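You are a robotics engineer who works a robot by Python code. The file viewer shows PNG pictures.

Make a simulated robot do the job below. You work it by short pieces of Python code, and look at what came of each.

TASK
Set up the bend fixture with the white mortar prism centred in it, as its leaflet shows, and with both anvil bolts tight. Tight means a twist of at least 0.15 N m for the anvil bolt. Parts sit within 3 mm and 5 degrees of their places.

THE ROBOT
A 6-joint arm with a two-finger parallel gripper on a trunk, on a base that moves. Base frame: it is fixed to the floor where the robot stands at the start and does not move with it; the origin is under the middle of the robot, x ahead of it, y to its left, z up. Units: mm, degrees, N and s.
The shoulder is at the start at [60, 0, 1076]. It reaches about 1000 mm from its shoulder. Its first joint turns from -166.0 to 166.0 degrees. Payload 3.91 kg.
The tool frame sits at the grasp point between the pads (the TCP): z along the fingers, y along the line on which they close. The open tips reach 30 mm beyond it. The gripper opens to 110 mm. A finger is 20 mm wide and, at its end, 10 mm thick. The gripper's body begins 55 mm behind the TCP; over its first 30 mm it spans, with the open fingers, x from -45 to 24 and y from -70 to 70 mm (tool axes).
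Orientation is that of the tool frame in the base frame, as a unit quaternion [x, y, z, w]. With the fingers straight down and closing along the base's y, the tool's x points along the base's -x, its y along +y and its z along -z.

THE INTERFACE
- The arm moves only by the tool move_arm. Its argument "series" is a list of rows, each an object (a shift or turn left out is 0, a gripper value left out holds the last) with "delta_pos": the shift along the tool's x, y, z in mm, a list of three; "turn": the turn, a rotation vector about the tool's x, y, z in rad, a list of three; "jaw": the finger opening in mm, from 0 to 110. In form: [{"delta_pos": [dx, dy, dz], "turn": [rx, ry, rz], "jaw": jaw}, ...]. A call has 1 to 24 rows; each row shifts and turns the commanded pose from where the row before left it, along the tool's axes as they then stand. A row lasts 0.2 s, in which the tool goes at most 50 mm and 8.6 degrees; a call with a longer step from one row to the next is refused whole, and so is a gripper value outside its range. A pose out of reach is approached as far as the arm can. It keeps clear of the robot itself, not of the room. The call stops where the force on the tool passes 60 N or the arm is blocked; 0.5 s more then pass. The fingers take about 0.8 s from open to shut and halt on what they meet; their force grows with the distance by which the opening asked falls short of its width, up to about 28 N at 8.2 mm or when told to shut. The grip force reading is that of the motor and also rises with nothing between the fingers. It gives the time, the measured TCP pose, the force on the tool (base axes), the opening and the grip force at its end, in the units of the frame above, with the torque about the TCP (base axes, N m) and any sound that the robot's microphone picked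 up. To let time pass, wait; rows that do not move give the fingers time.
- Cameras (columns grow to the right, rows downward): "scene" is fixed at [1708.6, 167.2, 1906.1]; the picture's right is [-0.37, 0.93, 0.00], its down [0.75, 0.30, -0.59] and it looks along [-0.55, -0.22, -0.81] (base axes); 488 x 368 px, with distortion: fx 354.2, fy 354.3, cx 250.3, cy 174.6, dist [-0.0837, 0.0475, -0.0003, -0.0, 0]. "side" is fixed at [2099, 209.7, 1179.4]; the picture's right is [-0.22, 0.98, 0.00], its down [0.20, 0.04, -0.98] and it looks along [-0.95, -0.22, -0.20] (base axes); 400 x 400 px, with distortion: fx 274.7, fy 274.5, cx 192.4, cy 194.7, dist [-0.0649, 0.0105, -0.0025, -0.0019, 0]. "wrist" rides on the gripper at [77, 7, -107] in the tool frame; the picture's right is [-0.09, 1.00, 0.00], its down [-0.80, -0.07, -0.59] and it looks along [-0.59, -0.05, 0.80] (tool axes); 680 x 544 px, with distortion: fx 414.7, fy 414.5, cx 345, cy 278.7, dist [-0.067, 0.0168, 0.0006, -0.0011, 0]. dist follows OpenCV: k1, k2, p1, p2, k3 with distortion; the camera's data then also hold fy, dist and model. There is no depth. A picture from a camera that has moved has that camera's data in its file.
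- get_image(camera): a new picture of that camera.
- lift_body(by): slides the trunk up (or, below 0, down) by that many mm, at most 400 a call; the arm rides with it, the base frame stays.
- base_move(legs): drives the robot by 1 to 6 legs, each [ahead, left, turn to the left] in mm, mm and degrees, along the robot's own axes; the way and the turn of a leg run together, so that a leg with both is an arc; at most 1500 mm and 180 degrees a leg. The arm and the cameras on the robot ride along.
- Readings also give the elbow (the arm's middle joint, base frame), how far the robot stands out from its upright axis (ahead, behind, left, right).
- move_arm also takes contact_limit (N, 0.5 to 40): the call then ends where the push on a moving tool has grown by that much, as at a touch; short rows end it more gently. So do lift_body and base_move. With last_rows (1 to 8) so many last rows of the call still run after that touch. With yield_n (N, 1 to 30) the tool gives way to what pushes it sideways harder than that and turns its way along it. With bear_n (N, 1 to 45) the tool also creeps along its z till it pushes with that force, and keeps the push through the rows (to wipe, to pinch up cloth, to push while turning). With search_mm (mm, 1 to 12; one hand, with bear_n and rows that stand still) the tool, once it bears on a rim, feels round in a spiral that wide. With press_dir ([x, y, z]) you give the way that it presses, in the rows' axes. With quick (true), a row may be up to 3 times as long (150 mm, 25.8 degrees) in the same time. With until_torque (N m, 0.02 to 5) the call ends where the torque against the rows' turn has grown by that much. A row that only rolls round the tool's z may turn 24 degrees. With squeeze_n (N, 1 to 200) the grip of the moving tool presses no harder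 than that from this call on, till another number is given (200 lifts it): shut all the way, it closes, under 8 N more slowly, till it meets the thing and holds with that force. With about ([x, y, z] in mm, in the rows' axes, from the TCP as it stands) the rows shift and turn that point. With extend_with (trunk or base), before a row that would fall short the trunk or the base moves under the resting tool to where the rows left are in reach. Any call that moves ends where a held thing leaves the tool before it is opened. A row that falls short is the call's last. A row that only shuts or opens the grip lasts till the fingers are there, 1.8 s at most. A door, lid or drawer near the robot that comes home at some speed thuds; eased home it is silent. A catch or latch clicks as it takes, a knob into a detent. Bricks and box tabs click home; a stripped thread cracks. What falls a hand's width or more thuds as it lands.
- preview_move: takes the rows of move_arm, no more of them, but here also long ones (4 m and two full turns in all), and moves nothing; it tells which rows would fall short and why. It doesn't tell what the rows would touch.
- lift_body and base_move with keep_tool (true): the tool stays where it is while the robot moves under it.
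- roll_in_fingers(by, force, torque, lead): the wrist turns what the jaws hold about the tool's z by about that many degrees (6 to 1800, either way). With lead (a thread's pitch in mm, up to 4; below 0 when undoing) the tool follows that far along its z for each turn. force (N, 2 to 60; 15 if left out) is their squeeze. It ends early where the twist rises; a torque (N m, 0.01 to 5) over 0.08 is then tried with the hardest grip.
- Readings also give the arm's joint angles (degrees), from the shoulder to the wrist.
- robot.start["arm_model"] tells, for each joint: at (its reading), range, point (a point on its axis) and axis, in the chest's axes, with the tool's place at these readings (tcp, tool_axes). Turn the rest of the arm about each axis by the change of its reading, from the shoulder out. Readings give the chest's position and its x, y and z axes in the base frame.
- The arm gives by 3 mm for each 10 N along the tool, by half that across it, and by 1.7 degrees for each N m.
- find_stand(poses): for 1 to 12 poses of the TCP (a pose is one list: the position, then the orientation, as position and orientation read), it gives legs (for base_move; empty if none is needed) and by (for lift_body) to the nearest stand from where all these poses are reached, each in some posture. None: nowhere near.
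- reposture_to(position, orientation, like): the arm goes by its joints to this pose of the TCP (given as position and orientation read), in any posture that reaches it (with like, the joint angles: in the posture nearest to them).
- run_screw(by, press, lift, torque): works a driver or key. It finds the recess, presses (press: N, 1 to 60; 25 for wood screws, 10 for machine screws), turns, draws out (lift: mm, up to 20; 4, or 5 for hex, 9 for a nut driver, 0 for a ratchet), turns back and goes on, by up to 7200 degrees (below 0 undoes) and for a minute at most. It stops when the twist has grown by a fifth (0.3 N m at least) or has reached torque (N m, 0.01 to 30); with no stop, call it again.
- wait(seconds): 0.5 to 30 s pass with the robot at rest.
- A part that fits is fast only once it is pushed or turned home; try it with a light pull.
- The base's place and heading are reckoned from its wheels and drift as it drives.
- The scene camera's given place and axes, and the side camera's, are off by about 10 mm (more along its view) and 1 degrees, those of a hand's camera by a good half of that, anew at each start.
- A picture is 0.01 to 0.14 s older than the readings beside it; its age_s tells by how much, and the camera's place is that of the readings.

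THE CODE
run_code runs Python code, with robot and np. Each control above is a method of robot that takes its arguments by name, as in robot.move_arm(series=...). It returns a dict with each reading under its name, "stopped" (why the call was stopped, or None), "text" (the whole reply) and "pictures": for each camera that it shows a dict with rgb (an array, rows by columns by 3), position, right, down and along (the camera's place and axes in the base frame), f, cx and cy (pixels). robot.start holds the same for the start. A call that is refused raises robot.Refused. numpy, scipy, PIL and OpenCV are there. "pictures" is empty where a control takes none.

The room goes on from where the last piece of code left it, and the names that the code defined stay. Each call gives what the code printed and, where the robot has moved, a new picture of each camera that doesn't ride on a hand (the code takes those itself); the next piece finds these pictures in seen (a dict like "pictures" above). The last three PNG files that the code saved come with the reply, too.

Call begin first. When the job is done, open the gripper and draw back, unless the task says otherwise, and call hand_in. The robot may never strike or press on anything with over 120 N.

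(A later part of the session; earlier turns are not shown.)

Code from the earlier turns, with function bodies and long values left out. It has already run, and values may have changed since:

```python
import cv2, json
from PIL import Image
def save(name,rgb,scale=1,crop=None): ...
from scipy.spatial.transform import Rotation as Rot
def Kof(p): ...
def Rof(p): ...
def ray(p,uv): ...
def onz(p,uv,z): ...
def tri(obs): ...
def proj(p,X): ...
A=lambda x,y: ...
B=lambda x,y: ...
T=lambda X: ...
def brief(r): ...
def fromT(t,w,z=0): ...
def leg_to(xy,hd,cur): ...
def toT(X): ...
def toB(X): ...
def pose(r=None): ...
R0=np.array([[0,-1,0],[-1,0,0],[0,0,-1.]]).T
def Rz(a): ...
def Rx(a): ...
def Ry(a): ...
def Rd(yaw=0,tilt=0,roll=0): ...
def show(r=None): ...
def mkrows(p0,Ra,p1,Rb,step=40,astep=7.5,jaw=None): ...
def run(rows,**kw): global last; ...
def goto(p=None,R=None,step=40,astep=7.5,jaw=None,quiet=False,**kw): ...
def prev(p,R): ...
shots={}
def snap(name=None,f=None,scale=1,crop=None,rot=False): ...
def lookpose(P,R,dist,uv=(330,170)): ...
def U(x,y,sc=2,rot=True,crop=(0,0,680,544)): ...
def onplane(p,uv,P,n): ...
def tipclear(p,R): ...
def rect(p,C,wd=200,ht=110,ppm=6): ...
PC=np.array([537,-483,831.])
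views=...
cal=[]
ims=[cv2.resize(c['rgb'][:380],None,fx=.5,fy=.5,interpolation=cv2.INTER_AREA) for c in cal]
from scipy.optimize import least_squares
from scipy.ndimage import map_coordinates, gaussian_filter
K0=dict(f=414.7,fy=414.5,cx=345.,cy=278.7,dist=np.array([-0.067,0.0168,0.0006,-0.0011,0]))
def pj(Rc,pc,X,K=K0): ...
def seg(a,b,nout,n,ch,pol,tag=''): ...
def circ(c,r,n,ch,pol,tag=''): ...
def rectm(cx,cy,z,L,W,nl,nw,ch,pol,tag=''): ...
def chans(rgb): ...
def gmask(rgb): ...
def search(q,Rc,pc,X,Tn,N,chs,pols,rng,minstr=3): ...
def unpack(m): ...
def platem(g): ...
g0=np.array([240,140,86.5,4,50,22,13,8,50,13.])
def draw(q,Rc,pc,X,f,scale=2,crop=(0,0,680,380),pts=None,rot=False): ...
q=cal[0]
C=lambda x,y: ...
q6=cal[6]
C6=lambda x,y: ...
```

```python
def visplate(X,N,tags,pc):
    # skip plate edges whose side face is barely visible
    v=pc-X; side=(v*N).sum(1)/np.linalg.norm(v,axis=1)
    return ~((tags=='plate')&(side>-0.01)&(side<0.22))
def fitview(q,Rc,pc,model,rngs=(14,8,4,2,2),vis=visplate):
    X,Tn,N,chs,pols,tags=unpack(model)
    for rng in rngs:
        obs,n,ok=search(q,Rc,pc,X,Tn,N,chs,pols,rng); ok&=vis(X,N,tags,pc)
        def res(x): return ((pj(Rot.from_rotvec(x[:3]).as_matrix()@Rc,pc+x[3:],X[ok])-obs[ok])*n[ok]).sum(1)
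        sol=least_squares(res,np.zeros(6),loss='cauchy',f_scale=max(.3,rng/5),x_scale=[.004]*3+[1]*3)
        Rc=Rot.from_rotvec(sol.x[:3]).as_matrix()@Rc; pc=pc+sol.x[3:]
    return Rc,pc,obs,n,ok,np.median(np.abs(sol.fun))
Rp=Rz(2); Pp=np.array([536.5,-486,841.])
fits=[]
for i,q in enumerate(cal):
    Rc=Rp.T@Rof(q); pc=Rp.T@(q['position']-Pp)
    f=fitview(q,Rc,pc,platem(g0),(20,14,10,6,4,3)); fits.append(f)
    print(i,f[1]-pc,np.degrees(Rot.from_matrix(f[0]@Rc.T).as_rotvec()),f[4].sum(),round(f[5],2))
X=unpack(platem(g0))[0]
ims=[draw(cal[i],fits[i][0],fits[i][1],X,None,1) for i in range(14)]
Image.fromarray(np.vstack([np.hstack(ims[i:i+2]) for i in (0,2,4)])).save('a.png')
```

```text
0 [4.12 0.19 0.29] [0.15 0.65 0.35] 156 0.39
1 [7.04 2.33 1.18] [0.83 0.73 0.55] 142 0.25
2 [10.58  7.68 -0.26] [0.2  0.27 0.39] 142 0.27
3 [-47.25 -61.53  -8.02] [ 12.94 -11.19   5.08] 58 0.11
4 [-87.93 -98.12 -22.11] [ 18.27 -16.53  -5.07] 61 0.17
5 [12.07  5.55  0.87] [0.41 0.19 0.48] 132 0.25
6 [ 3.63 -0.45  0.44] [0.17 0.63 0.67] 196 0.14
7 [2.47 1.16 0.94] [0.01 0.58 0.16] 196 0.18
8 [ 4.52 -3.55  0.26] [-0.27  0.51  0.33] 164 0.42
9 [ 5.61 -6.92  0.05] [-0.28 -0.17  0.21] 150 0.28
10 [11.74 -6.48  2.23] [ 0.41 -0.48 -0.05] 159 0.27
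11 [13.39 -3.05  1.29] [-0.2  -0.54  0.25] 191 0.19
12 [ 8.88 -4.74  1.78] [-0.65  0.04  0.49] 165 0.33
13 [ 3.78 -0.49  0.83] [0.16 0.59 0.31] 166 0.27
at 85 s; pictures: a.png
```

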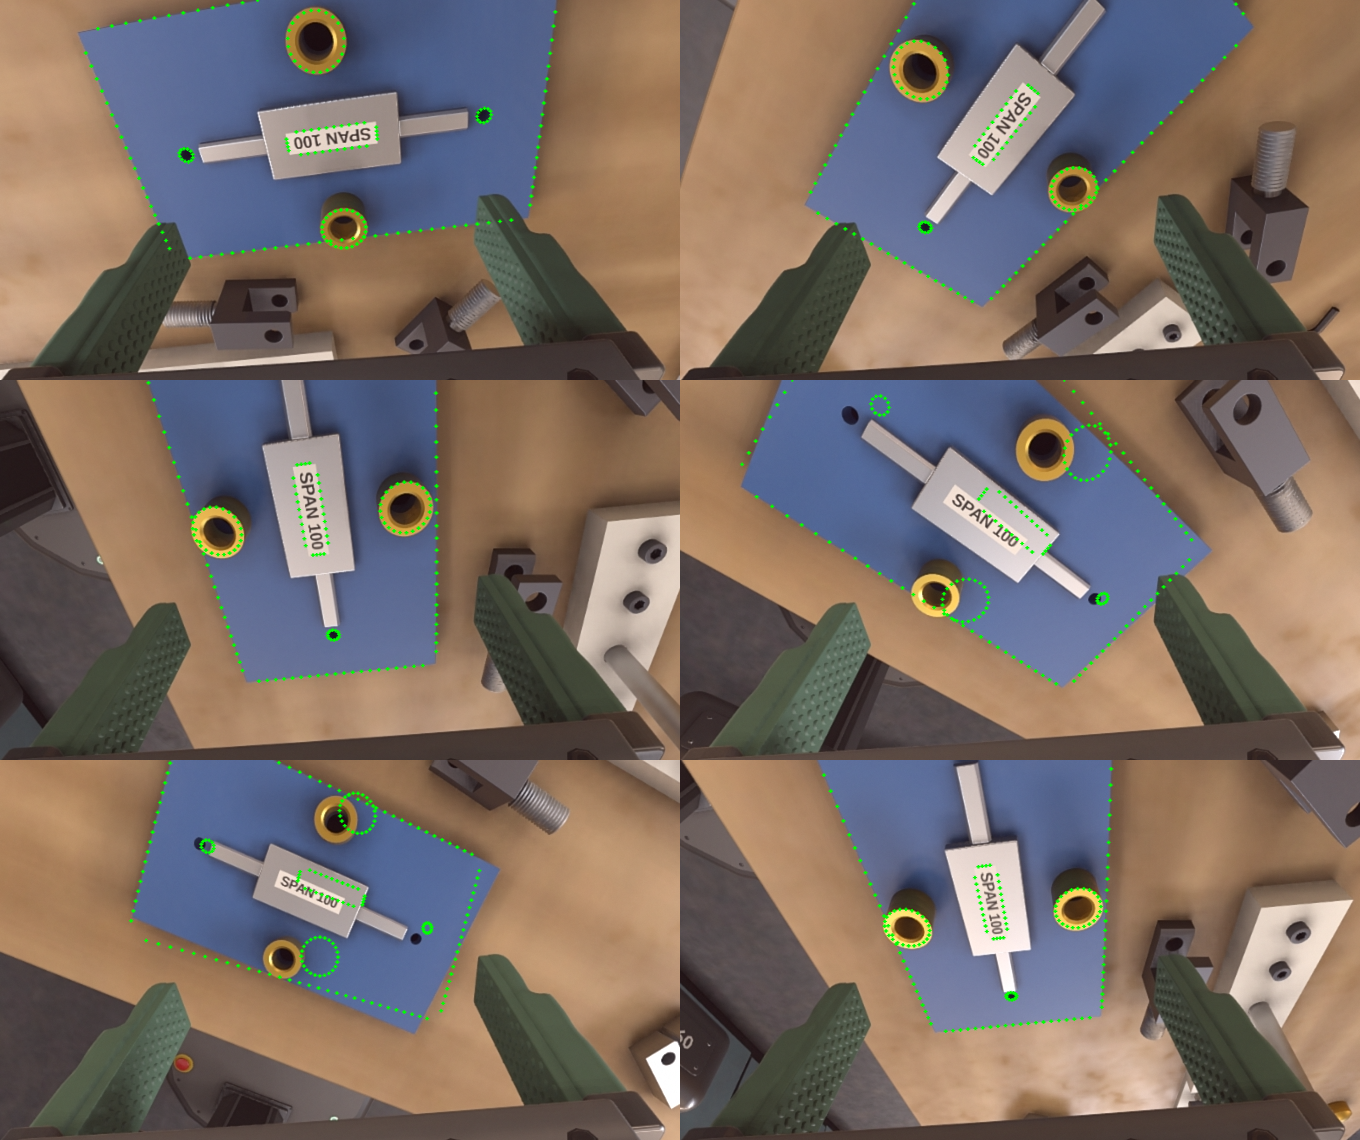

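```python
# nominal camera in tool frame
tp,tR=cal[0]['tool']; RC0=np.mean([c['tool'][1].T@Rof(c) for c in cal],0); U_,_,V_=np.linalg.svd(RC0); RC0=U_@V_
PC0=np.mean([c['tool'][1].T@(c['position']-c['tool'][0]) for c in cal],0); print(PC0,RC0)
print(np.array([c['tool'][1].T@(c['position']-c['tool'][0]) for c in cal]).std(0))
def handeye(idx,tools=None,verbose=True):
    def parts(x): return Rot.from_rotvec(x[:3]).as_matrix()@RC0,PC0+x[3:6],Rot.from_rotvec(x[6:9]).as_matrix(),x[9:12]
    def res(x):
        RC,PCm,Rp,Pp=parts(x); out=[]
        for i in idx:
            Rc,pc=fits[i][:2]; Rt=Rp@Rc@RC.T; pt=Pp+Rp@pc-Rt@PCm
            tp,tR=tools[i] if tools else cal[i]['tool']
            out+=list((tp-pt)/0.9)+list(np.degrees(Rot.from_matrix(tR@Rt.T).as_rotvec())/0.17)
        return np.array(out)
    sol=least_squares(res,np.r_[np.zeros(6),0,0,.035,536,-486,841.])
    cov=np.linalg.inv(sol.jac.T@sol.jac)
    if verbose:
        print('cam rot',np.degrees(sol.x[:3]),'cam pos',sol.x[3:6],'plate rot',np.degrees(sol.x[6:9]),'plate',sol.x[9:]); print('sd',np.sqrt(np.diag(cov))*([57.3]*3+[1]*3+[57.3]*3+[1]*3))
        print(sol.fun.reshape(-1,6)*([.9]*3+[.17]*3))
    return parts(sol.x)
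RC,PCm,Rp,Pp=handeye([0,1,2,5,6,7,8,9,10,11,12,13],verbose=False)
def camof(q): 
    tp,tR=q['tool']; return tR@RC, tp+tR@PCm
g=g0.copy()
for it in range(3):
    fits=[]
    for i,q in enumerate(cal):
        Rw,pw=camof(q); fits.append(fitview(q,Rp.T@Rw,Rp.T@(pw-Pp),platem(g),(8,5,3,3) if it==0 else (6,3,2,2)))
    def res(x):
        X=unpack(platem(np.r_[240,x[:9]]))[0]; out=[]
        for i,f in enumerate(fits):
            y=x[9+6*i:15+6*i]; ok=f[4]
            out.append(((pj(Rot.from_rotvec(y[:3]).as_matrix()@f[0],f[1]+y[3:],X[ok])-f[2][ok])*f[3][ok]).sum(1))
        return np.concatenate(out)
    sol=least_squares(res,np.r_[g[1:],np.zeros(6*14)],loss='cauchy',f_scale=.3,x_scale=np.r_[np.ones(9),([.004]*3+[1]*3)*14],max_nfev=12)
    g=np.r_[240,sol.x[:9]]; print(g,np.median(np.abs(sol.fun)))
    fits=[(Rot.from_rotvec(sol.x[9+6*i:12+6*i]).as_matrix()@f[0],f[1]+sol.x[12+6*i:15+6*i])+f[2:] for i,f in enumerate(fits)]
RC,PCm,Rp,Pp=handeye(range(14))
```

```text
[  77.26    6.56 -106.38] [[-0.09 -0.8  -0.59]
 [ 1.   -0.07 -0.05]
 [-0.   -0.59  0.8 ]]
[1.29 1.2  1.01]
[240.   139.95  86.04   4.08  49.98  22.16  13.99   7.5   50.04  12.07] 0.07476165576300545
[240.   139.87  86.03   4.1   49.97  22.09  14.02   7.45  50.06  12.06] 0.050381709968800134
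[240.   139.86  86.03   4.1   49.97  22.09  14.02   7.45  50.06  12.06] 0.04473594829428425
cam rot [-0.61 -0.11  0.23] cam pos [ 0.09  5.88 -1.42] plate rot [ 0.03 -0.02  1.42] plate [ 528.84 -486.32  842.11]
sd [0.05 0.05 0.24 0.27 0.39 1.43 0.05 0.05 0.23 0.28 0.28 1.43]
[[-0.36 -1.28 -0.03 -0.05 -0.04 -0.01]
 [-0.17 -1.08  0.41 -0.   -0.1  -0.02]
 [ 0.98 -0.69 -0.97 -0.06 -0.03 -0.07]
 [-0.66  1.17  0.2   0.03  0.04  0.08]
 [ 0.47  0.37  0.25 -0.09 -0.09  0.04]
 [ 0.18  0.95 -0.07  0.05 -0.04  0.07]
 [-1.02  0.74  0.15 -0.16  0.09 -0.  ]
 [ 0.56 -0.08  0.8   0.11 -0.   -0.02]
 [-0.19 -1.05  0.93 -0.05  0.03 -0.09]
 [-0.61  0.8  -0.93  0.09 -0.03 -0.09]
 [ 0.7   0.05  0.23  0.08 -0.05  0.44]
 [-0.95 -0.97  0.1   0.01 -0.01 -0.12]
 [-0.2   0.09 -0.88  0.15  0.08 -0.28]
 [ 1.26  0.97 -0.2  -0.04  0.1   0.14]]
at 85 s; pictures: none, as the robot has not moved
```

```python
GP=g.copy(); Rp=Rz(1.42)
def vispose(q,model=None,rngs=(8,5,3,2,2)):
    Rw,pw=camof(q); f=fitview(q,Rp.T@Rw,Rp.T@(pw-Pp),model or platem(GP),rngs)
    Rt=Rp@f[0]@RC.T; pt=Pp+Rp@f[1]-Rt@PCm
    q['vis']=(pt,Rt); q['fit']=f
    return pt,Rt
def eul(R): return Rot.from_matrix(R@R0.T).as_euler('ZXY',degrees=True)
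goto([530,-485,975],Rd(0,0))
def rep(tag):
    q=snap(); pt,Rt=vispose(q); print(tag,'vis',pt,eul(Rt),'read',q['tool'][0],eul(q['tool'][1]),'camread',q['position']-q['tool'][1]@np.array([77,7,-107]),q['fit'][4].sum())
rep('a'); rep('a2')
last=robot.wait(seconds=1); rep('wait')
for d in [(0,0,0),(0,0,0),(1,0,0),(1,0,0),(-1,0,0),(-1,0,0),(0,1,0),(0,-1,0),(0,0,20),(0,0,-20),(0,20,0),(0,-20,0)]:
    run([{'delta_pos':list(d)}]); rep(d)
q=cal[0]
F=np.array([[x,y,z] for x in (-10,10) for y in (-55.15,55.15) for z in (30,0,-20)]+[[x,y,30] for x in (-10,10) for y in (-65.15,65.15)])
draw(q,RC,PCm,F,'a.png',3,(80,170,600,400));
```

```text
t 85.8 P [ 530.36 -485.69  971.1 ] yaw/tilt/roll [ 0.03 -0.51 -0.29] F [-0.22 -0.04  0.7 ] Tq [ 0.02 -0.02 -0.01] gap 110.3 grip 0.1 J [-11.2, 30.0, 0.0, 106.7, -0.3, 43.8, 13.3] stop: None
   >> ["joints allow a turn about the tool's z of: [160.0, -180.0]"]
a vis [ 529.   -486.11  971.18] [-0.01 -0.56 -0.32] read [ 530.36 -485.69  971.1 ] [ 0.03 -0.51 -0.29] camread [ 529.38 -486.99  970.56] 156
a2 vis [ 528.99 -486.09  971.18] [-0.01 -0.57 -0.32] read [ 530.36 -485.69  971.1 ] [ 0.03 -0.51 -0.29] camread [ 529.38 -486.99  970.56] 155
wait vis [ 529.04 -486.96  971.93] [ 0.03 -0.34 -0.3 ] read [ 528.65 -487.42  973.1 ] [ 0.03 -0.37 -0.36] camread [ 529.43 -487.28  971.16] 154
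(0, 0, 0) vis [ 529.03 -486.92  971.95] [ 0.02 -0.35 -0.31] read [ 528.73 -487.36  973.1 ] [ 0.03 -0.37 -0.36] camread [ 529.43 -487.28  971.26] 155
(0, 0, 0) vis [ 529.03 -486.94  971.92] [ 0.02 -0.34 -0.3 ] read [ 528.65 -487.42  973.1 ] [ 0.03 -0.37 -0.36] camread [ 529.43 -487.28  971.16] 155
(1, 0, 0) vis [ 529.13 -487.58  972.53] [ 0.02 -0.34 -0.32] read [ 529.48 -488.06  972.1 ] [ 0.03 -0.37 -0.36] camread [ 528.45 -488.48  972.06] 156
(1, 0, 0) vis [ 528.73 -488.31  973.43] [ 0.03 -0.36 -0.33] read [ 529.06 -487.49  974.3 ] [ 0.03 -0.37 -0.36] camread [ 527.43 -489.46  972.66] 155
(-1, 0, 0) vis [ 528.76 -487.43  974.3 ] [ 0.02 -0.33 -0.31] read [ 529.08 -485.63  975.3 ] [ 0.03 -0.37 -0.36] camread [ 528.65 -488.08  973.56] 155
(-1, 0, 0) vis [ 528.61 -486.69  974.79] [ 0.02 -0.34 -0.31] read [ 529.35 -486.17  975.6 ] [ 0.03 -0.37 -0.36] camread [ 528.17 -487.07  975.66] 155
(0, 1, 0) vis [ 528.1  -486.47  974.58] [ 0.02 -0.33 -0.3 ] read [ 528.48 -486.68  975.  ] [ 0.03 -0.37 -0.36] camread [ 526.92 -486.87  973.56] 155
(0, -1, 0) vis [ 528.21 -486.37  974.67] [ 0.03 -0.36 -0.31] read [ 528.2  -486.63  974.9 ] [ 0.03 -0.37 -0.36] camread [ 526.87 -486.29  973.56] 155
(0, 0, 20) vis [ 528.17 -485.01  954.41] [ 0.02 -0.46 -0.34] read [ 527.9  -485.37  954.5 ] [ 0.03 -0.37 -0.36] camread [ 526.5  -486.31  954.66] 154
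(0, 0, -20) vis [ 528.3  -486.38  975.25] [ 0.02 -0.22 -0.28] read [ 528.37 -486.02  976.3 ] [-0.   -0.26 -0.32] camread [ 527.6  -486.29  975.4 ] 155
(0, 20, 0) vis [ 507.52 -485.78  975.5 ] [-0.02 -0.38 -0.45] read [ 507.86 -483.95  975.3 ] [-0.   -0.37 -0.36] camread [ 507.23 -484.86  975.56] 159
(0, -20, 0) vis [ 528.32 -484.73  976.1 ] [ 0.02 -0.34 -0.17] read [ 528.02 -484.17  977.  ] [-0.   -0.33 -0.11] camread [ 527.82 -483.87  975.38] 156
at 93 s; pictures: scene, side, a.png
```

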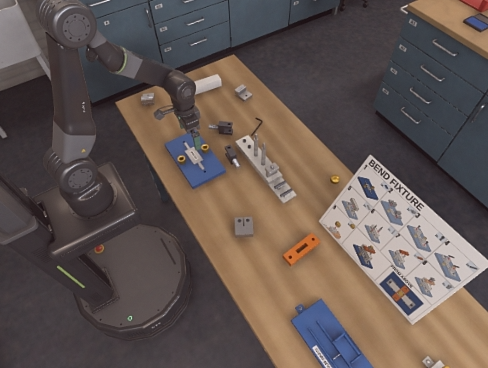

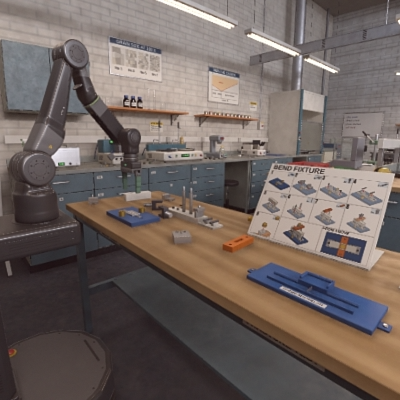

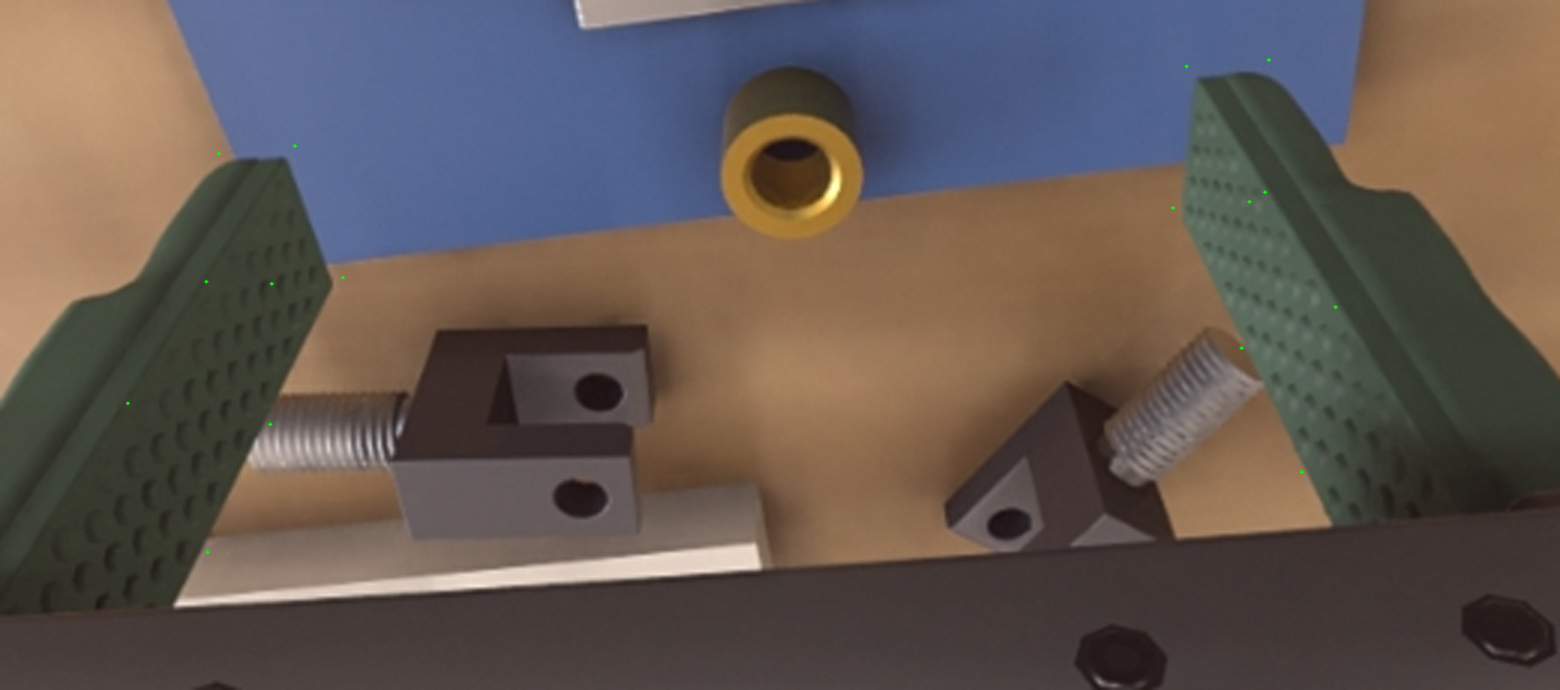

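```python
Cf=lambda x,y:U(x,y,3,False,(80,170,600,400))
obs=np.array([Cf(286,158),Cf(332,285),Cf(1198,79),Cf(1183,215)])
def res(x):
    a=x[3]; F=np.array([[a,-55.15,30],[-a,-55.15,30],[a,55.15,30],[-a,55.15,30]])
    return (pj(RC,PCm+x[:3],F)-obs).ravel()
sol=least_squares(res,[0,0,0,10]); print(sol.x,sol.fun,PCm)
cam={'position':PCm,'right':RC[:,0],'down':RC[:,1],'along':RC[:,2],**K0}
for uv,y in zip(obs,(-55.15,-55.15,55.15,55.15)): print(onplane(cam,uv,np.array([0,y,0]),np.array([0,1,0])))
run([{'jaw':20}]); q=snap(None,'a.png',4,(200,150,480,380)); show()
run([{'jaw':0}]); q2=snap(None,'b.png',4,(200,150,480,380)); show()
```

```text
[-0.82 -0.25  4.01  9.45] [-0.17  0.36  0.23  0.16 -0.17 -0.29  0.14 -0.22] [  77.35   12.44 -107.81]
[ 10.04 -55.15  26.71]
[ -8.77 -55.15  26.35]
[10.65 55.15 24.99]
[-8.31 55.15 25.36]
t 94.1 P [ 528.   -485.67  975.7 ] yaw/tilt/roll [-0.   -0.26 -0.32] F [0.18 0.26 0.2 ] Tq [ 0.01 -0.03 -0.01] gap 19.3 grip 0.0 J [-11.4, 29.5, 0.0, 106.3, -0.5, 44.5, 13.5] stop: None
   >> ['mean force: [0.16, -0.13, -0.11]', "joints allow a turn about the tool's z of: [160.0, -180.0]"]
t 94.9 P [ 527.9  -485.37  975.8 ] yaw/tilt/roll [-0.01 -0.44 -0.5 ] F [ 0.43 -0.43 -0.1 ] Tq [0.01 0.01 0.02] gap 0.2 grip 21.7 J [-11.4, 29.6, 0.0, 106.3, -0.5, 44.6, 13.5] stop: None
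   >> ['mean force: [-0.06, 0.1, 0.23]', "joints allow a turn about the tool's z of: [160.0, -180.0]"]
at 95 s; pictures: scene, side, a.png, b.png
```

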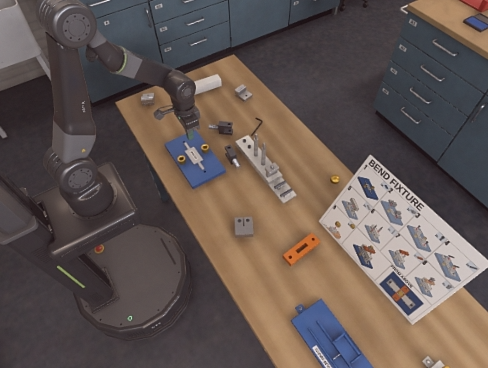

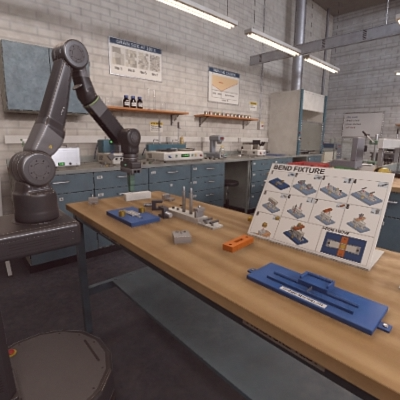

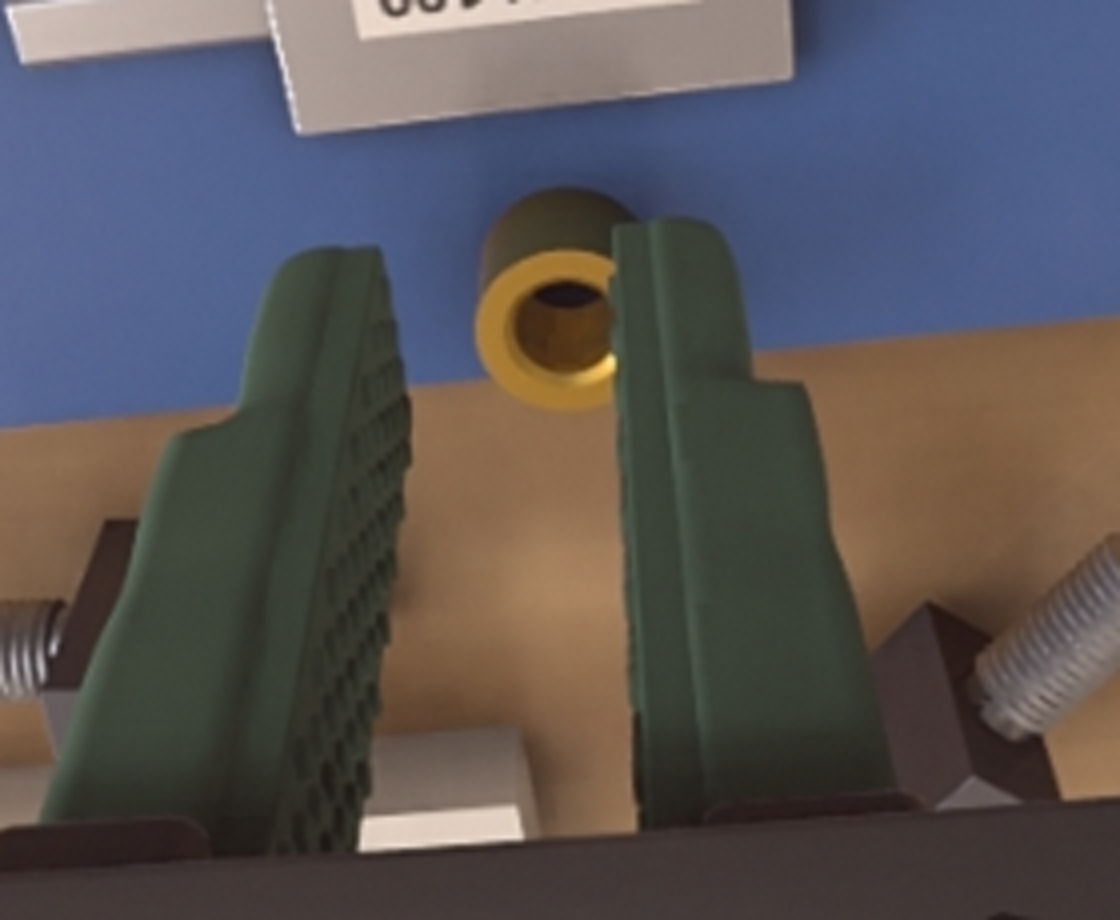

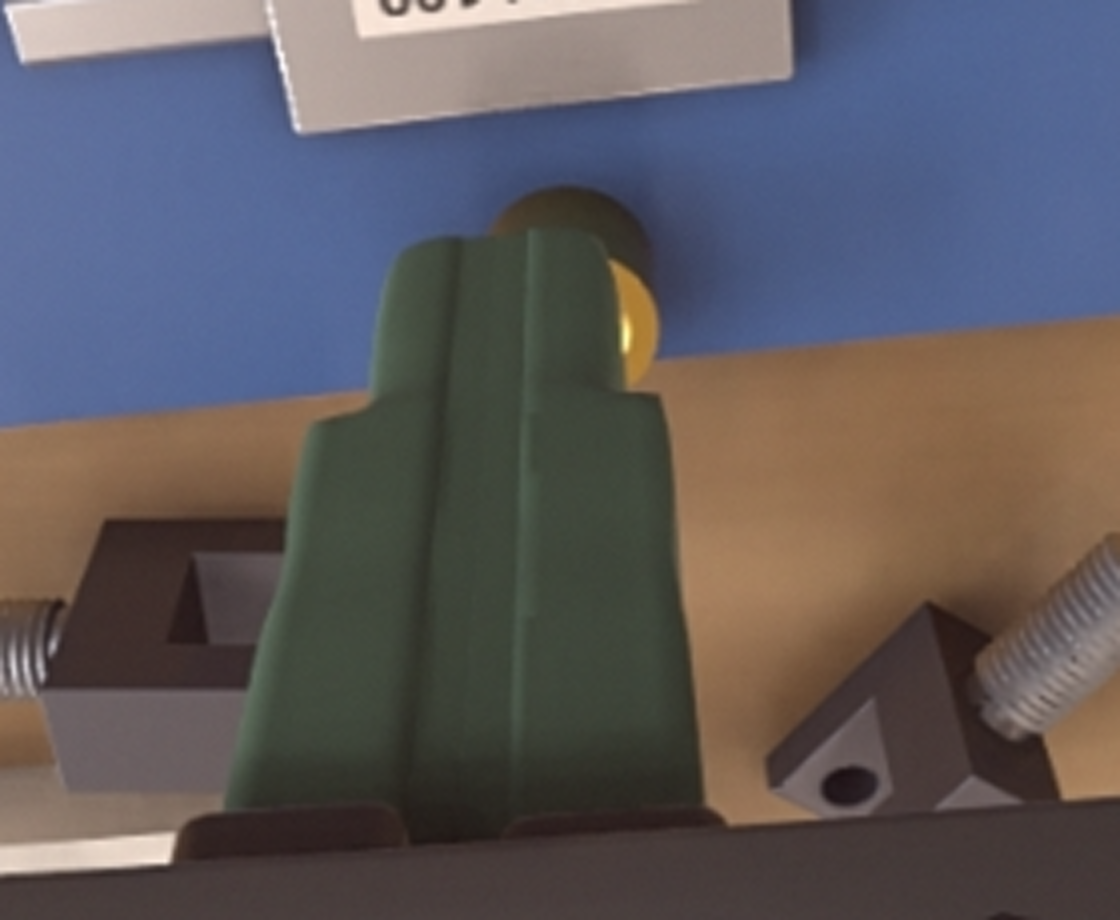

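```python
cam={'position':PCm+sol.x[:3],'right':RC[:,0],'down':RC[:,1],'along':RC[:,2],**K0}
Cg=lambda x,y:U(x,y,4,False,(200,150,480,380))
for xy in [(378,247),(614,227),(280,270),(240,405),(178,433),(128,590),(45,812),(735,250),(752,378),(803,383),(832,540),(893,790)]:
    print(xy,onplane(cam,Cg(*xy),np.array([10,0,0]),np.array([1,0,0])))
def W(p): return Pp+Rp@np.array(p,float)
def toP(X): return Rp.T@(np.array(X,float)-Pp)
goto(W([65,40,50]),Rd(1.4,0)); rep('above')
r=goto(W([65,40,22]),None,step=2,contact_limit=2.0); 
last=robot.wait(seconds=.5); show(); q=snap(None,'a.png',2); pt,Rt=vispose(q); print(toP(pt),eul(Rt),q['fit'][4].sum(),q['fit'][5])
```

```text
(378, 247) [ 10.   -10.62  28.97]
(614, 227) [10.   10.44 28.78]
(280, 270) [ 10.   -19.1   26.25]
(240, 405) [ 10.   -19.21   4.29]
(178, 433) [ 10.   -23.48   1.04]
(128, 590) [ 10.   -23.34 -17.86]
(45, 812) [ 10.   -23.98 -37.93]
(735, 250) [10.   20.59 22.53]
(752, 378) [10.   20.08  1.96]
(803, 383) [10.   23.76  0.68]
(832, 540) [ 10.    23.36 -18.49]
(893, 790) [ 10.    23.73 -40.89]
t 96.1 P [ 590.83 -443.54  892.8 ] yaw/tilt/roll [1.23 0.51 0.28] F [-0.78  0.05  0.  ] Tq [-0.03 -0.01  0.07] gap 0.2 grip 22.6 J [-1.1, 43.5, 0.0, 101.5, 0.5, 34.5, 1.3] stop: None
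   >> ["joints allow a turn about the tool's z of: [170.0, -170.0]"]
above vis [ 592.73 -443.29  892.49] [1.27 0.51 0.38] read [ 590.83 -443.54  892.8 ] [1.23 0.51 0.28] camread [ 590.82 -443.26  891.16] 97
t 99.1 P [ 593.88 -444.17  871.5 ] yaw/tilt/roll [1.08 0.51 0.28] F [-0.15  0.38  0.  ] Tq [ 0.03  0.03 -0.03] gap 0.2 grip 22.4 J [-0.9, 46.1, 0.0, 102.0, 0.5, 31.3, 1.0] stop: stopped in row 13: the force on the tool changed by as much as was asked; the commanded pose now lies on the row's line, as far along as the tool got
   >> ["joints allow a turn about the tool's z of: [170.0, -170.0]", "stopped in row 13: the force on the tool changed by as much as was asked; the commanded pose now lies on the row's line, as far along as the tool got"]
t 99.6 P [ 594.03 -444.56  871.2 ] yaw/tilt/roll [1.08 0.51 0.28] F [-1.18  0.26  0.3 ] Tq [-0.01  0.02  0.01] gap 0.2 grip 22.3 J [-0.8, 46.1, 0.0, 102.1, 0.5, 31.2, 1.0] stop: None
   >> ['mean force: [-0.3, 0.05, 0.8]']
[67.45 38.43 28.75] [1.24 0.55 0.31] 94 0.08008446972625899
at 100 s; pictures: scene, side, a.png
```

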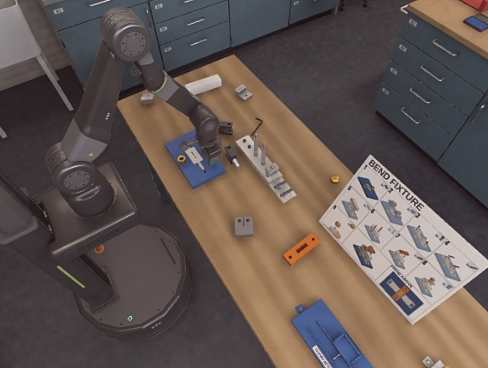

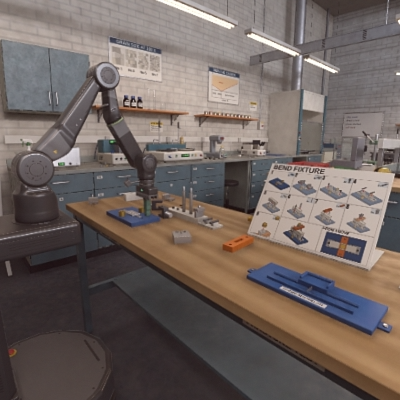

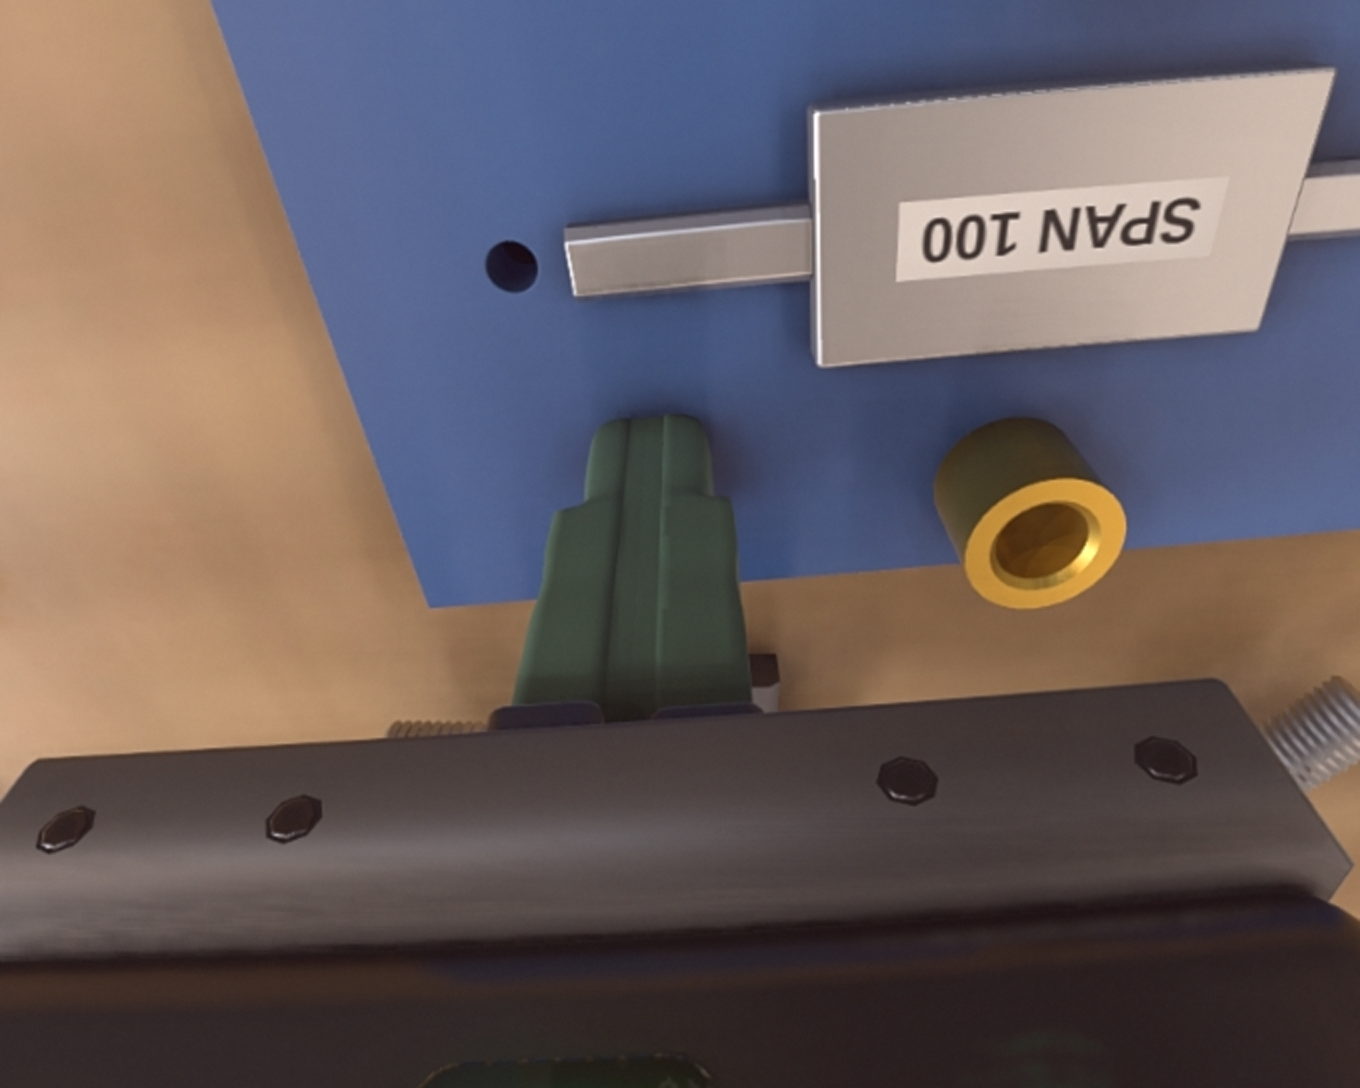

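```python
PCm=PCm+np.array([0,0,1.25]); Pp=Pp-np.array([0,0,1.25])
def ccam(q,vis=False):
    tp,tR=q['vis'] if vis else q['tool']
    if not vis:  # average the two independent noisy readings
        tp=(tp+q['position']-tR@np.array([77,7,-107.]))/2
    Rw=tR@RC; return {'position':tp+tR@PCm,'right':Rw[:,0],'down':Rw[:,1],'along':Rw[:,2],**K0,'rgb':q['rgb']}
TCAM={'position':PCm,'right':RC[:,0],'down':RC[:,1],'along':RC[:,2],**K0}
def lookpose(P,R,dist,uv=(330,170)):
    o,d=ray(TCAM,uv); return np.array(P,float)-R@(o+d*dist)
goto(W([65,40,140]),Rd(0,0),jaw=110,quiet=True)
q=ccam(shots['S2'])
for xy,z in [((655,753),839),((580,790),839),((669,681),839),((728,888),860),((819,760),860)]: print(onz(q,U(*xy),z))
print(onplane(ccam(cal[6]),C6(112,164),W([120,-70,0]),Rp[:,1]), onplane(ccam(cal[6]),C6(88,209),W([120,-70,0]),Rp[:,1]))
```

```text
[ 111.46 -510.25  839.  ]
[  90.83 -528.95  839.  ]
[ 109.22 -483.03  839.  ]
[ 144.84 -551.82  860.  ]
[ 164.03 -507.48  860.  ]
[ 648.86 -553.36  824.28] [ 648.75 -553.37  840.84]
at 101 s; pictures: scene, side
```

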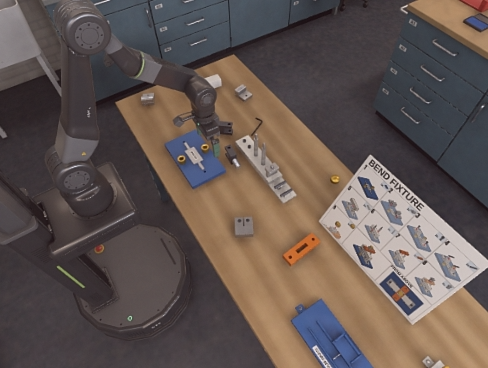

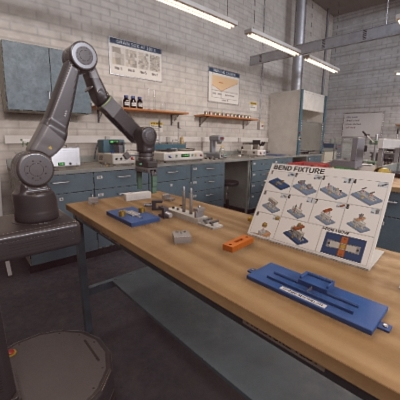

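```python
ZT=824.8
AC=np.array([128,-517,845.])
goto([300,-517,1000],Rd(-20,0),quiet=True)
for n,y,tl,d in [('A0',-23,25,200),('A1',-80,15,200),('A2',67,20,200)]:
    R=Rd(y,tl); p=lookpose(AC,R,d,(335,150))
    if n=='A2': goto(pose()[0]+[0,0,30],Rd(0,0),quiet=True)
    goto(p,R); snap(n,n+'.png',5,(215,50,455,250),rot=True)
```

```text
t 104.9 P [ 122.7  -541.19  926.2 ] yaw/tilt/roll [-23.36  25.03  -0.11] F [0.63 0.33 0.6 ] Tq [0.01 0.01 0.01] gap 110.1 grip 0.1 J [-65.4, 49.6, 0.0, 89.3, -35.2, 47.1, 116.3] stop: None
   >> ["joints allow a turn about the tool's z of: [50.0, -290.0]"]
t 107.0 P [ 119.39 -521.25  926.2 ] yaw/tilt/roll [-79.78  15.11   0.28] F [-0.12  0.16  0.3 ] Tq [-0.02 -0.   -0.03] gap 110.1 grip 0.0 J [-59.2, 54.0, 0.0, 72.2, -10.6, 65.7, 146.0] stop: None
   >> ["joints allow a turn about the tool's z of: [20.0, -310.0]"]
t 112.2 P [ 143.68 -519.35  926.4 ] yaw/tilt/roll [67.33 20.12  0.08] F [ 1.04 -0.24  0.  ] Tq [-0.01 -0.05  0.  ] gap 110.1 grip 0.0 J [-52.1, 43.7, 0.0, 92.1, 10.9, 24.8, -22.5] stop: None
   >> ["joints allow a turn about the tool's z of: [190.0, -150.0]"]
at 112 s; pictures: scene, side, A0.png, A1.png, A2.png
```

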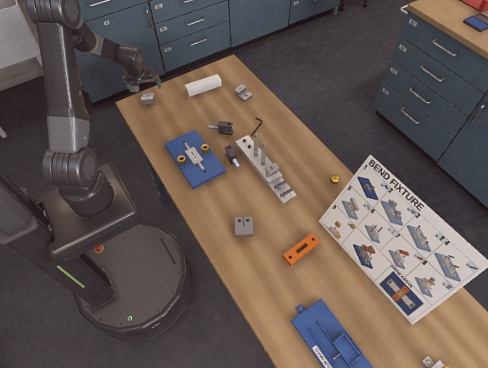

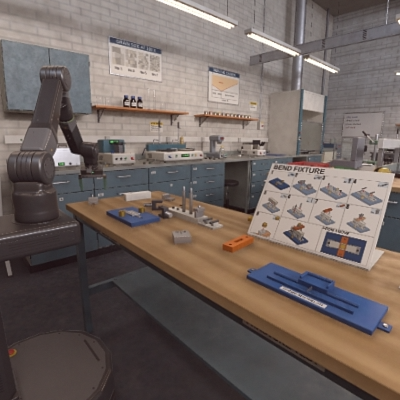

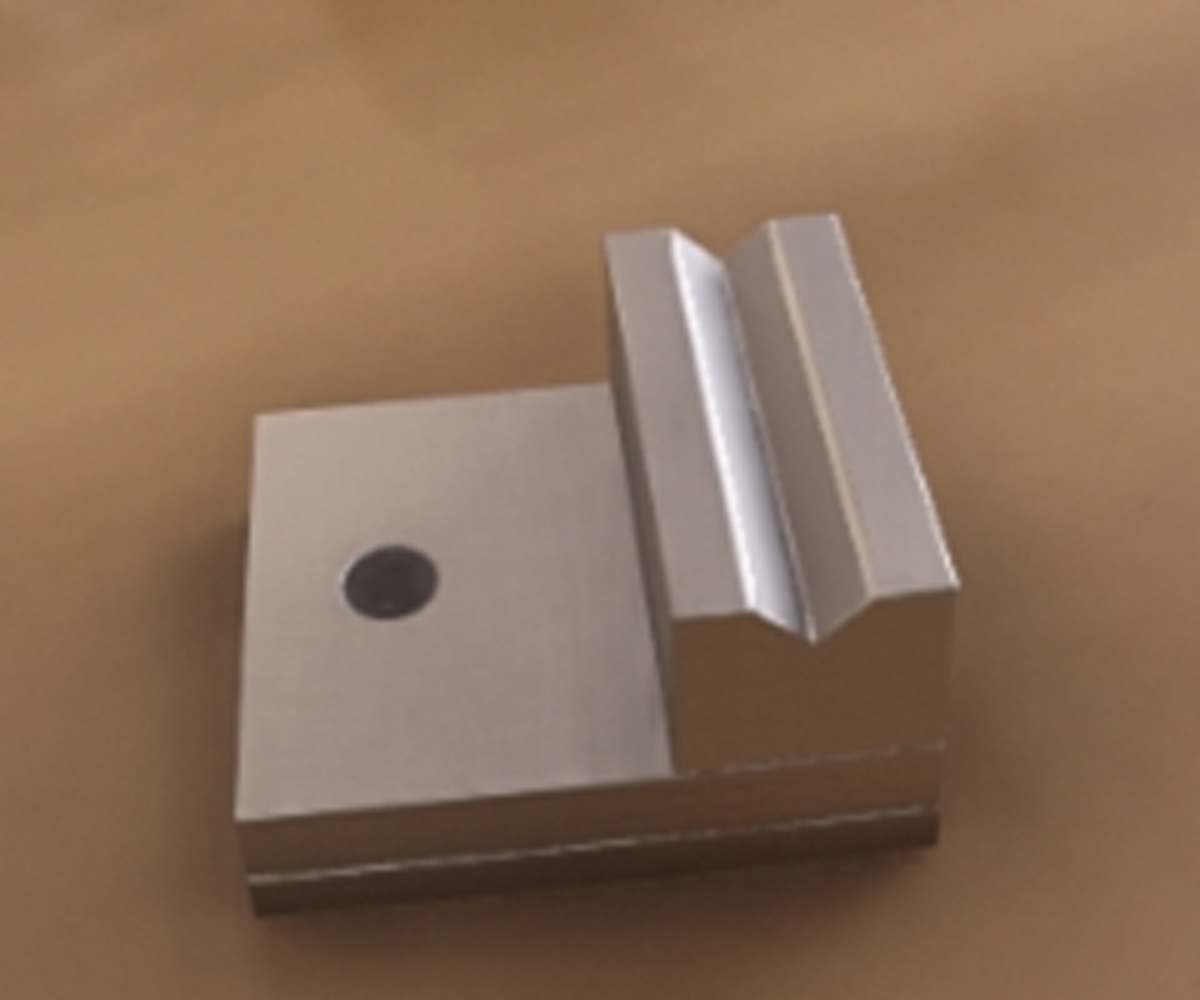

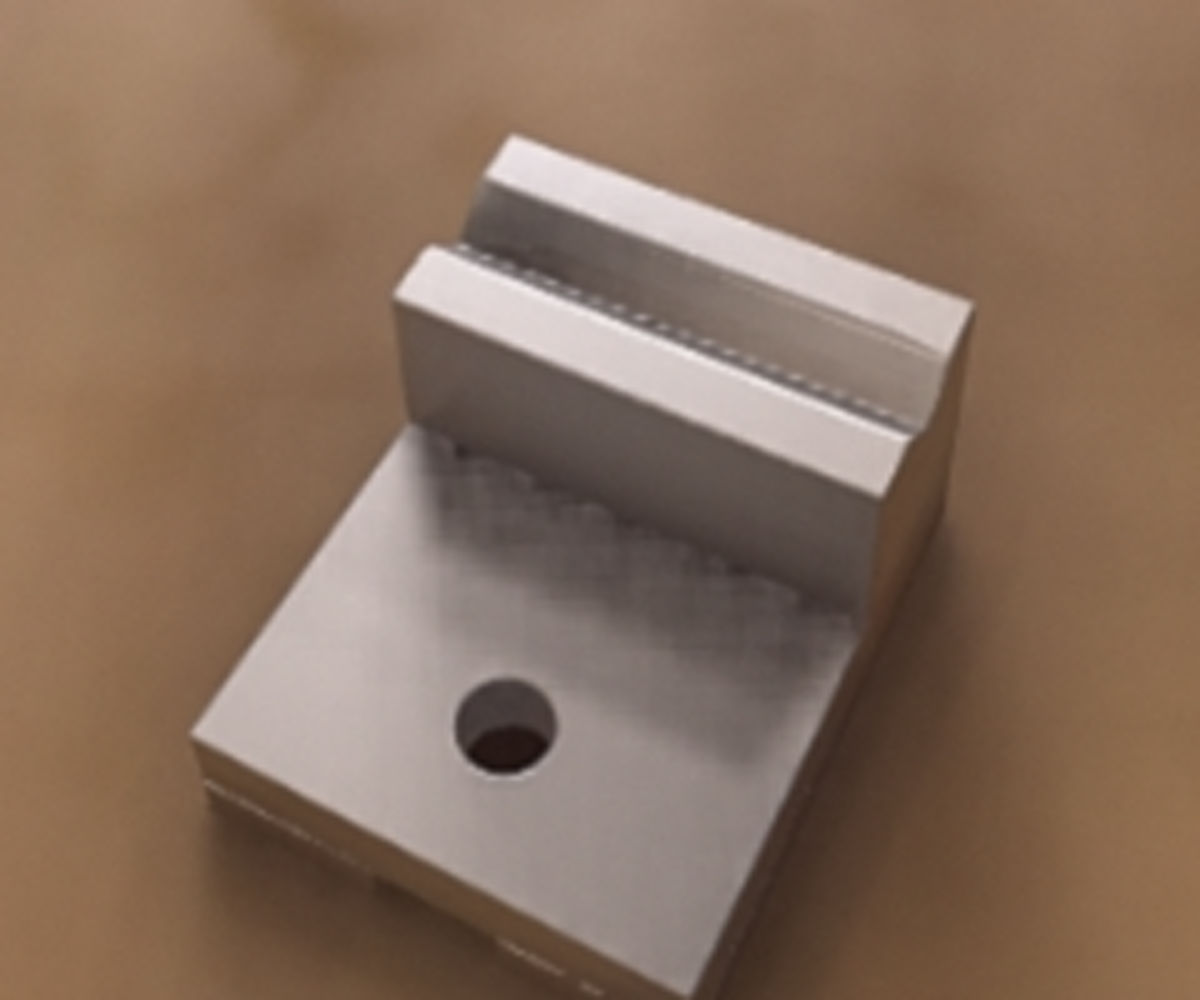

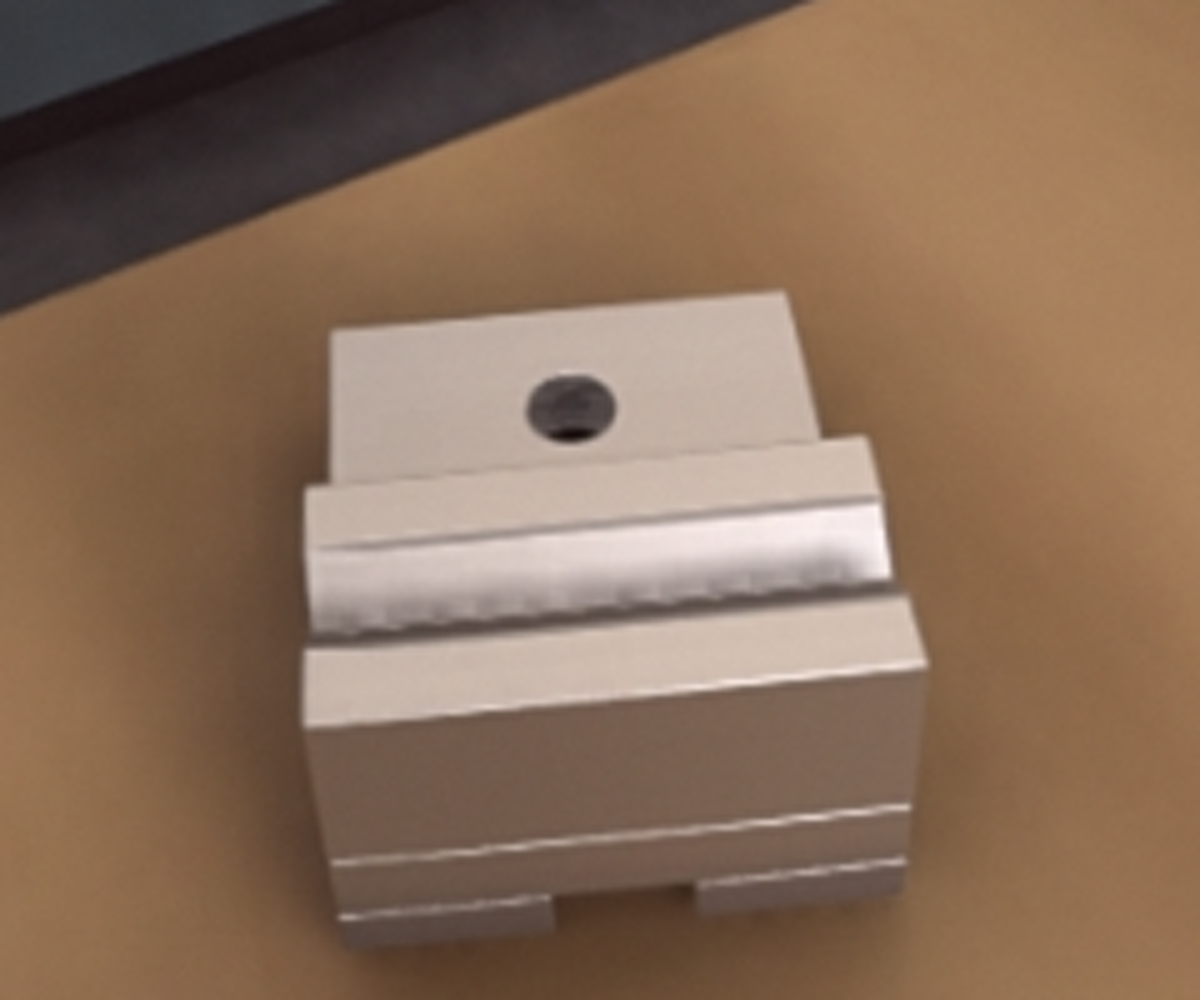

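```python
CA=lambda x,y:U(x,y,5,True,(215,50,455,250))
def apts(g):
    L,Wd,T_,hf,hu,hx,hv,vw,gw,gh=g; b=Wd/2
    return {'f+':(L,b,hf),'f-':(L,-b,hf),'o+':(T_,b,hu),'o-':(T_,-b,hu),'i+':(0,b,hu),'i-':(0,-b,hu),'h':(hx,0,hf),'fb+':(L,b,0),'fb-':(L,-b,0),'ib+':(0,b,0),'ib-':(0,-b,0),'v+':(T_/2,b,hv),'vo+':(T_/2+vw,b,hu),'vi+':(T_/2-vw,b,hu),'g+':(0,gw,0),'g-':(0,-gw,0),'gt+':(0,gw,gh),'gt-':(0,-gw,gh)}
ob={'A0':{'f+':(237,821),'f-':(256,415),'o+':(675,619),'o-':(606,236),'i+':(959,586),'i-':(835,213),'h':(391,581),'fb+':(256,917),'ib+':(938,845),'v+':(815,643),'vo+':(752,611),'vi+':(876,596)},
'A2':{'f+':(331,330),'f-':(785,291),'o+':(305,488),'o-':(866,436),'i+':(305,728),'i-':(927,664),'h':(572,408),'ib+':(342,952),'ib-':(903,895),'g+':(555,932),'g-':(698,915),'gt+':(552,896),'gt-':(696,880)},
'A1':{'f-':(192,735),'f+':(695,997),'h':(506,726),'o-':(394,294),'o+':(883,497),'i-':(513,134),'i+':(975,303)}}
def res(x):
    P=apts(x[4:14]); out=[]
    for j,(n,o) in enumerate(ob.items()):
        c=ccam(shots[n]); X=np.array([P[k] for k in o])@Rz(x[3]).T+x[:3]; dx=x[14+3*j:17+3*j]
        out+=list(((pj(Rof(c),c['position']+dx,X)-np.array([CA(*v) for v in o.values()]))/.3).ravel())+list(dx/.6)
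    return out
sol=least_squares(res,np.r_[155,-528,825,157,62,50,24,14,36,48,31,5,6,6,np.zeros(9)]); print(sol.x,np.std(sol.fun))
AA=sol.x[:4].copy(); GA=sol.x[4:14].copy()
for c in (0,6): vispose(cal[c])
ca,cb=ccam(cal[0],True),ccam(cal[6],True)
for n,a,b in [('rail R near',(417,444),(427,469)),('rail R far',(430,489),(438,498)),('rail L near',(1223,336),(1110,376)),('rail L far',(1223,385),(1110,417)),('blk',(594,337),(578,392)),('blk',(641,539),(619,533)),('blk',(1009,277),(932,348)),('blk',(1022,490),(936,494))]:
    X,e=tri([(ca,C(*a)),(cb,C6(*b))]); print(n,toP(X),e)
```

```text
[ 153.17 -528.3   822.01  157.16   61.13   49.2    23.46   13.68   33.42   47.46   28.59    5.11    6.28    5.79   -0.98   -0.22    0.16    0.26
    0.81   -0.21    0.72   -0.59    0.05] 0.845441940238025
rail R near [75.39 -4.51  5.71] [0.007029589334077056, 0.007029589334051772]
rail R far [76.18  4.71  4.69] [0.06892344912821836, 0.0689234491281641]
rail L near [-76.87  -2.98   0.18] [0.2200836027224753, 0.22008360272244984]
rail L far [-76.53   5.06   3.85] [0.12634258133487156, 0.1263425813348488]
blk [ 37.45 -18.8    5.24] [0.1562002199825023, 0.15620021998236913]
blk [37.33 19.62  7.12] [0.06845193738654996, 0.06845193738682119]
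blk [-37.33 -19.46   6.09] [0.058897994725019415, 0.0588979947250473]
blk [-37.41  20.09   5.83] [0.0446348945192686, 0.044634894519115384]
at 112 s; pictures: none, as the robot has not moved
```

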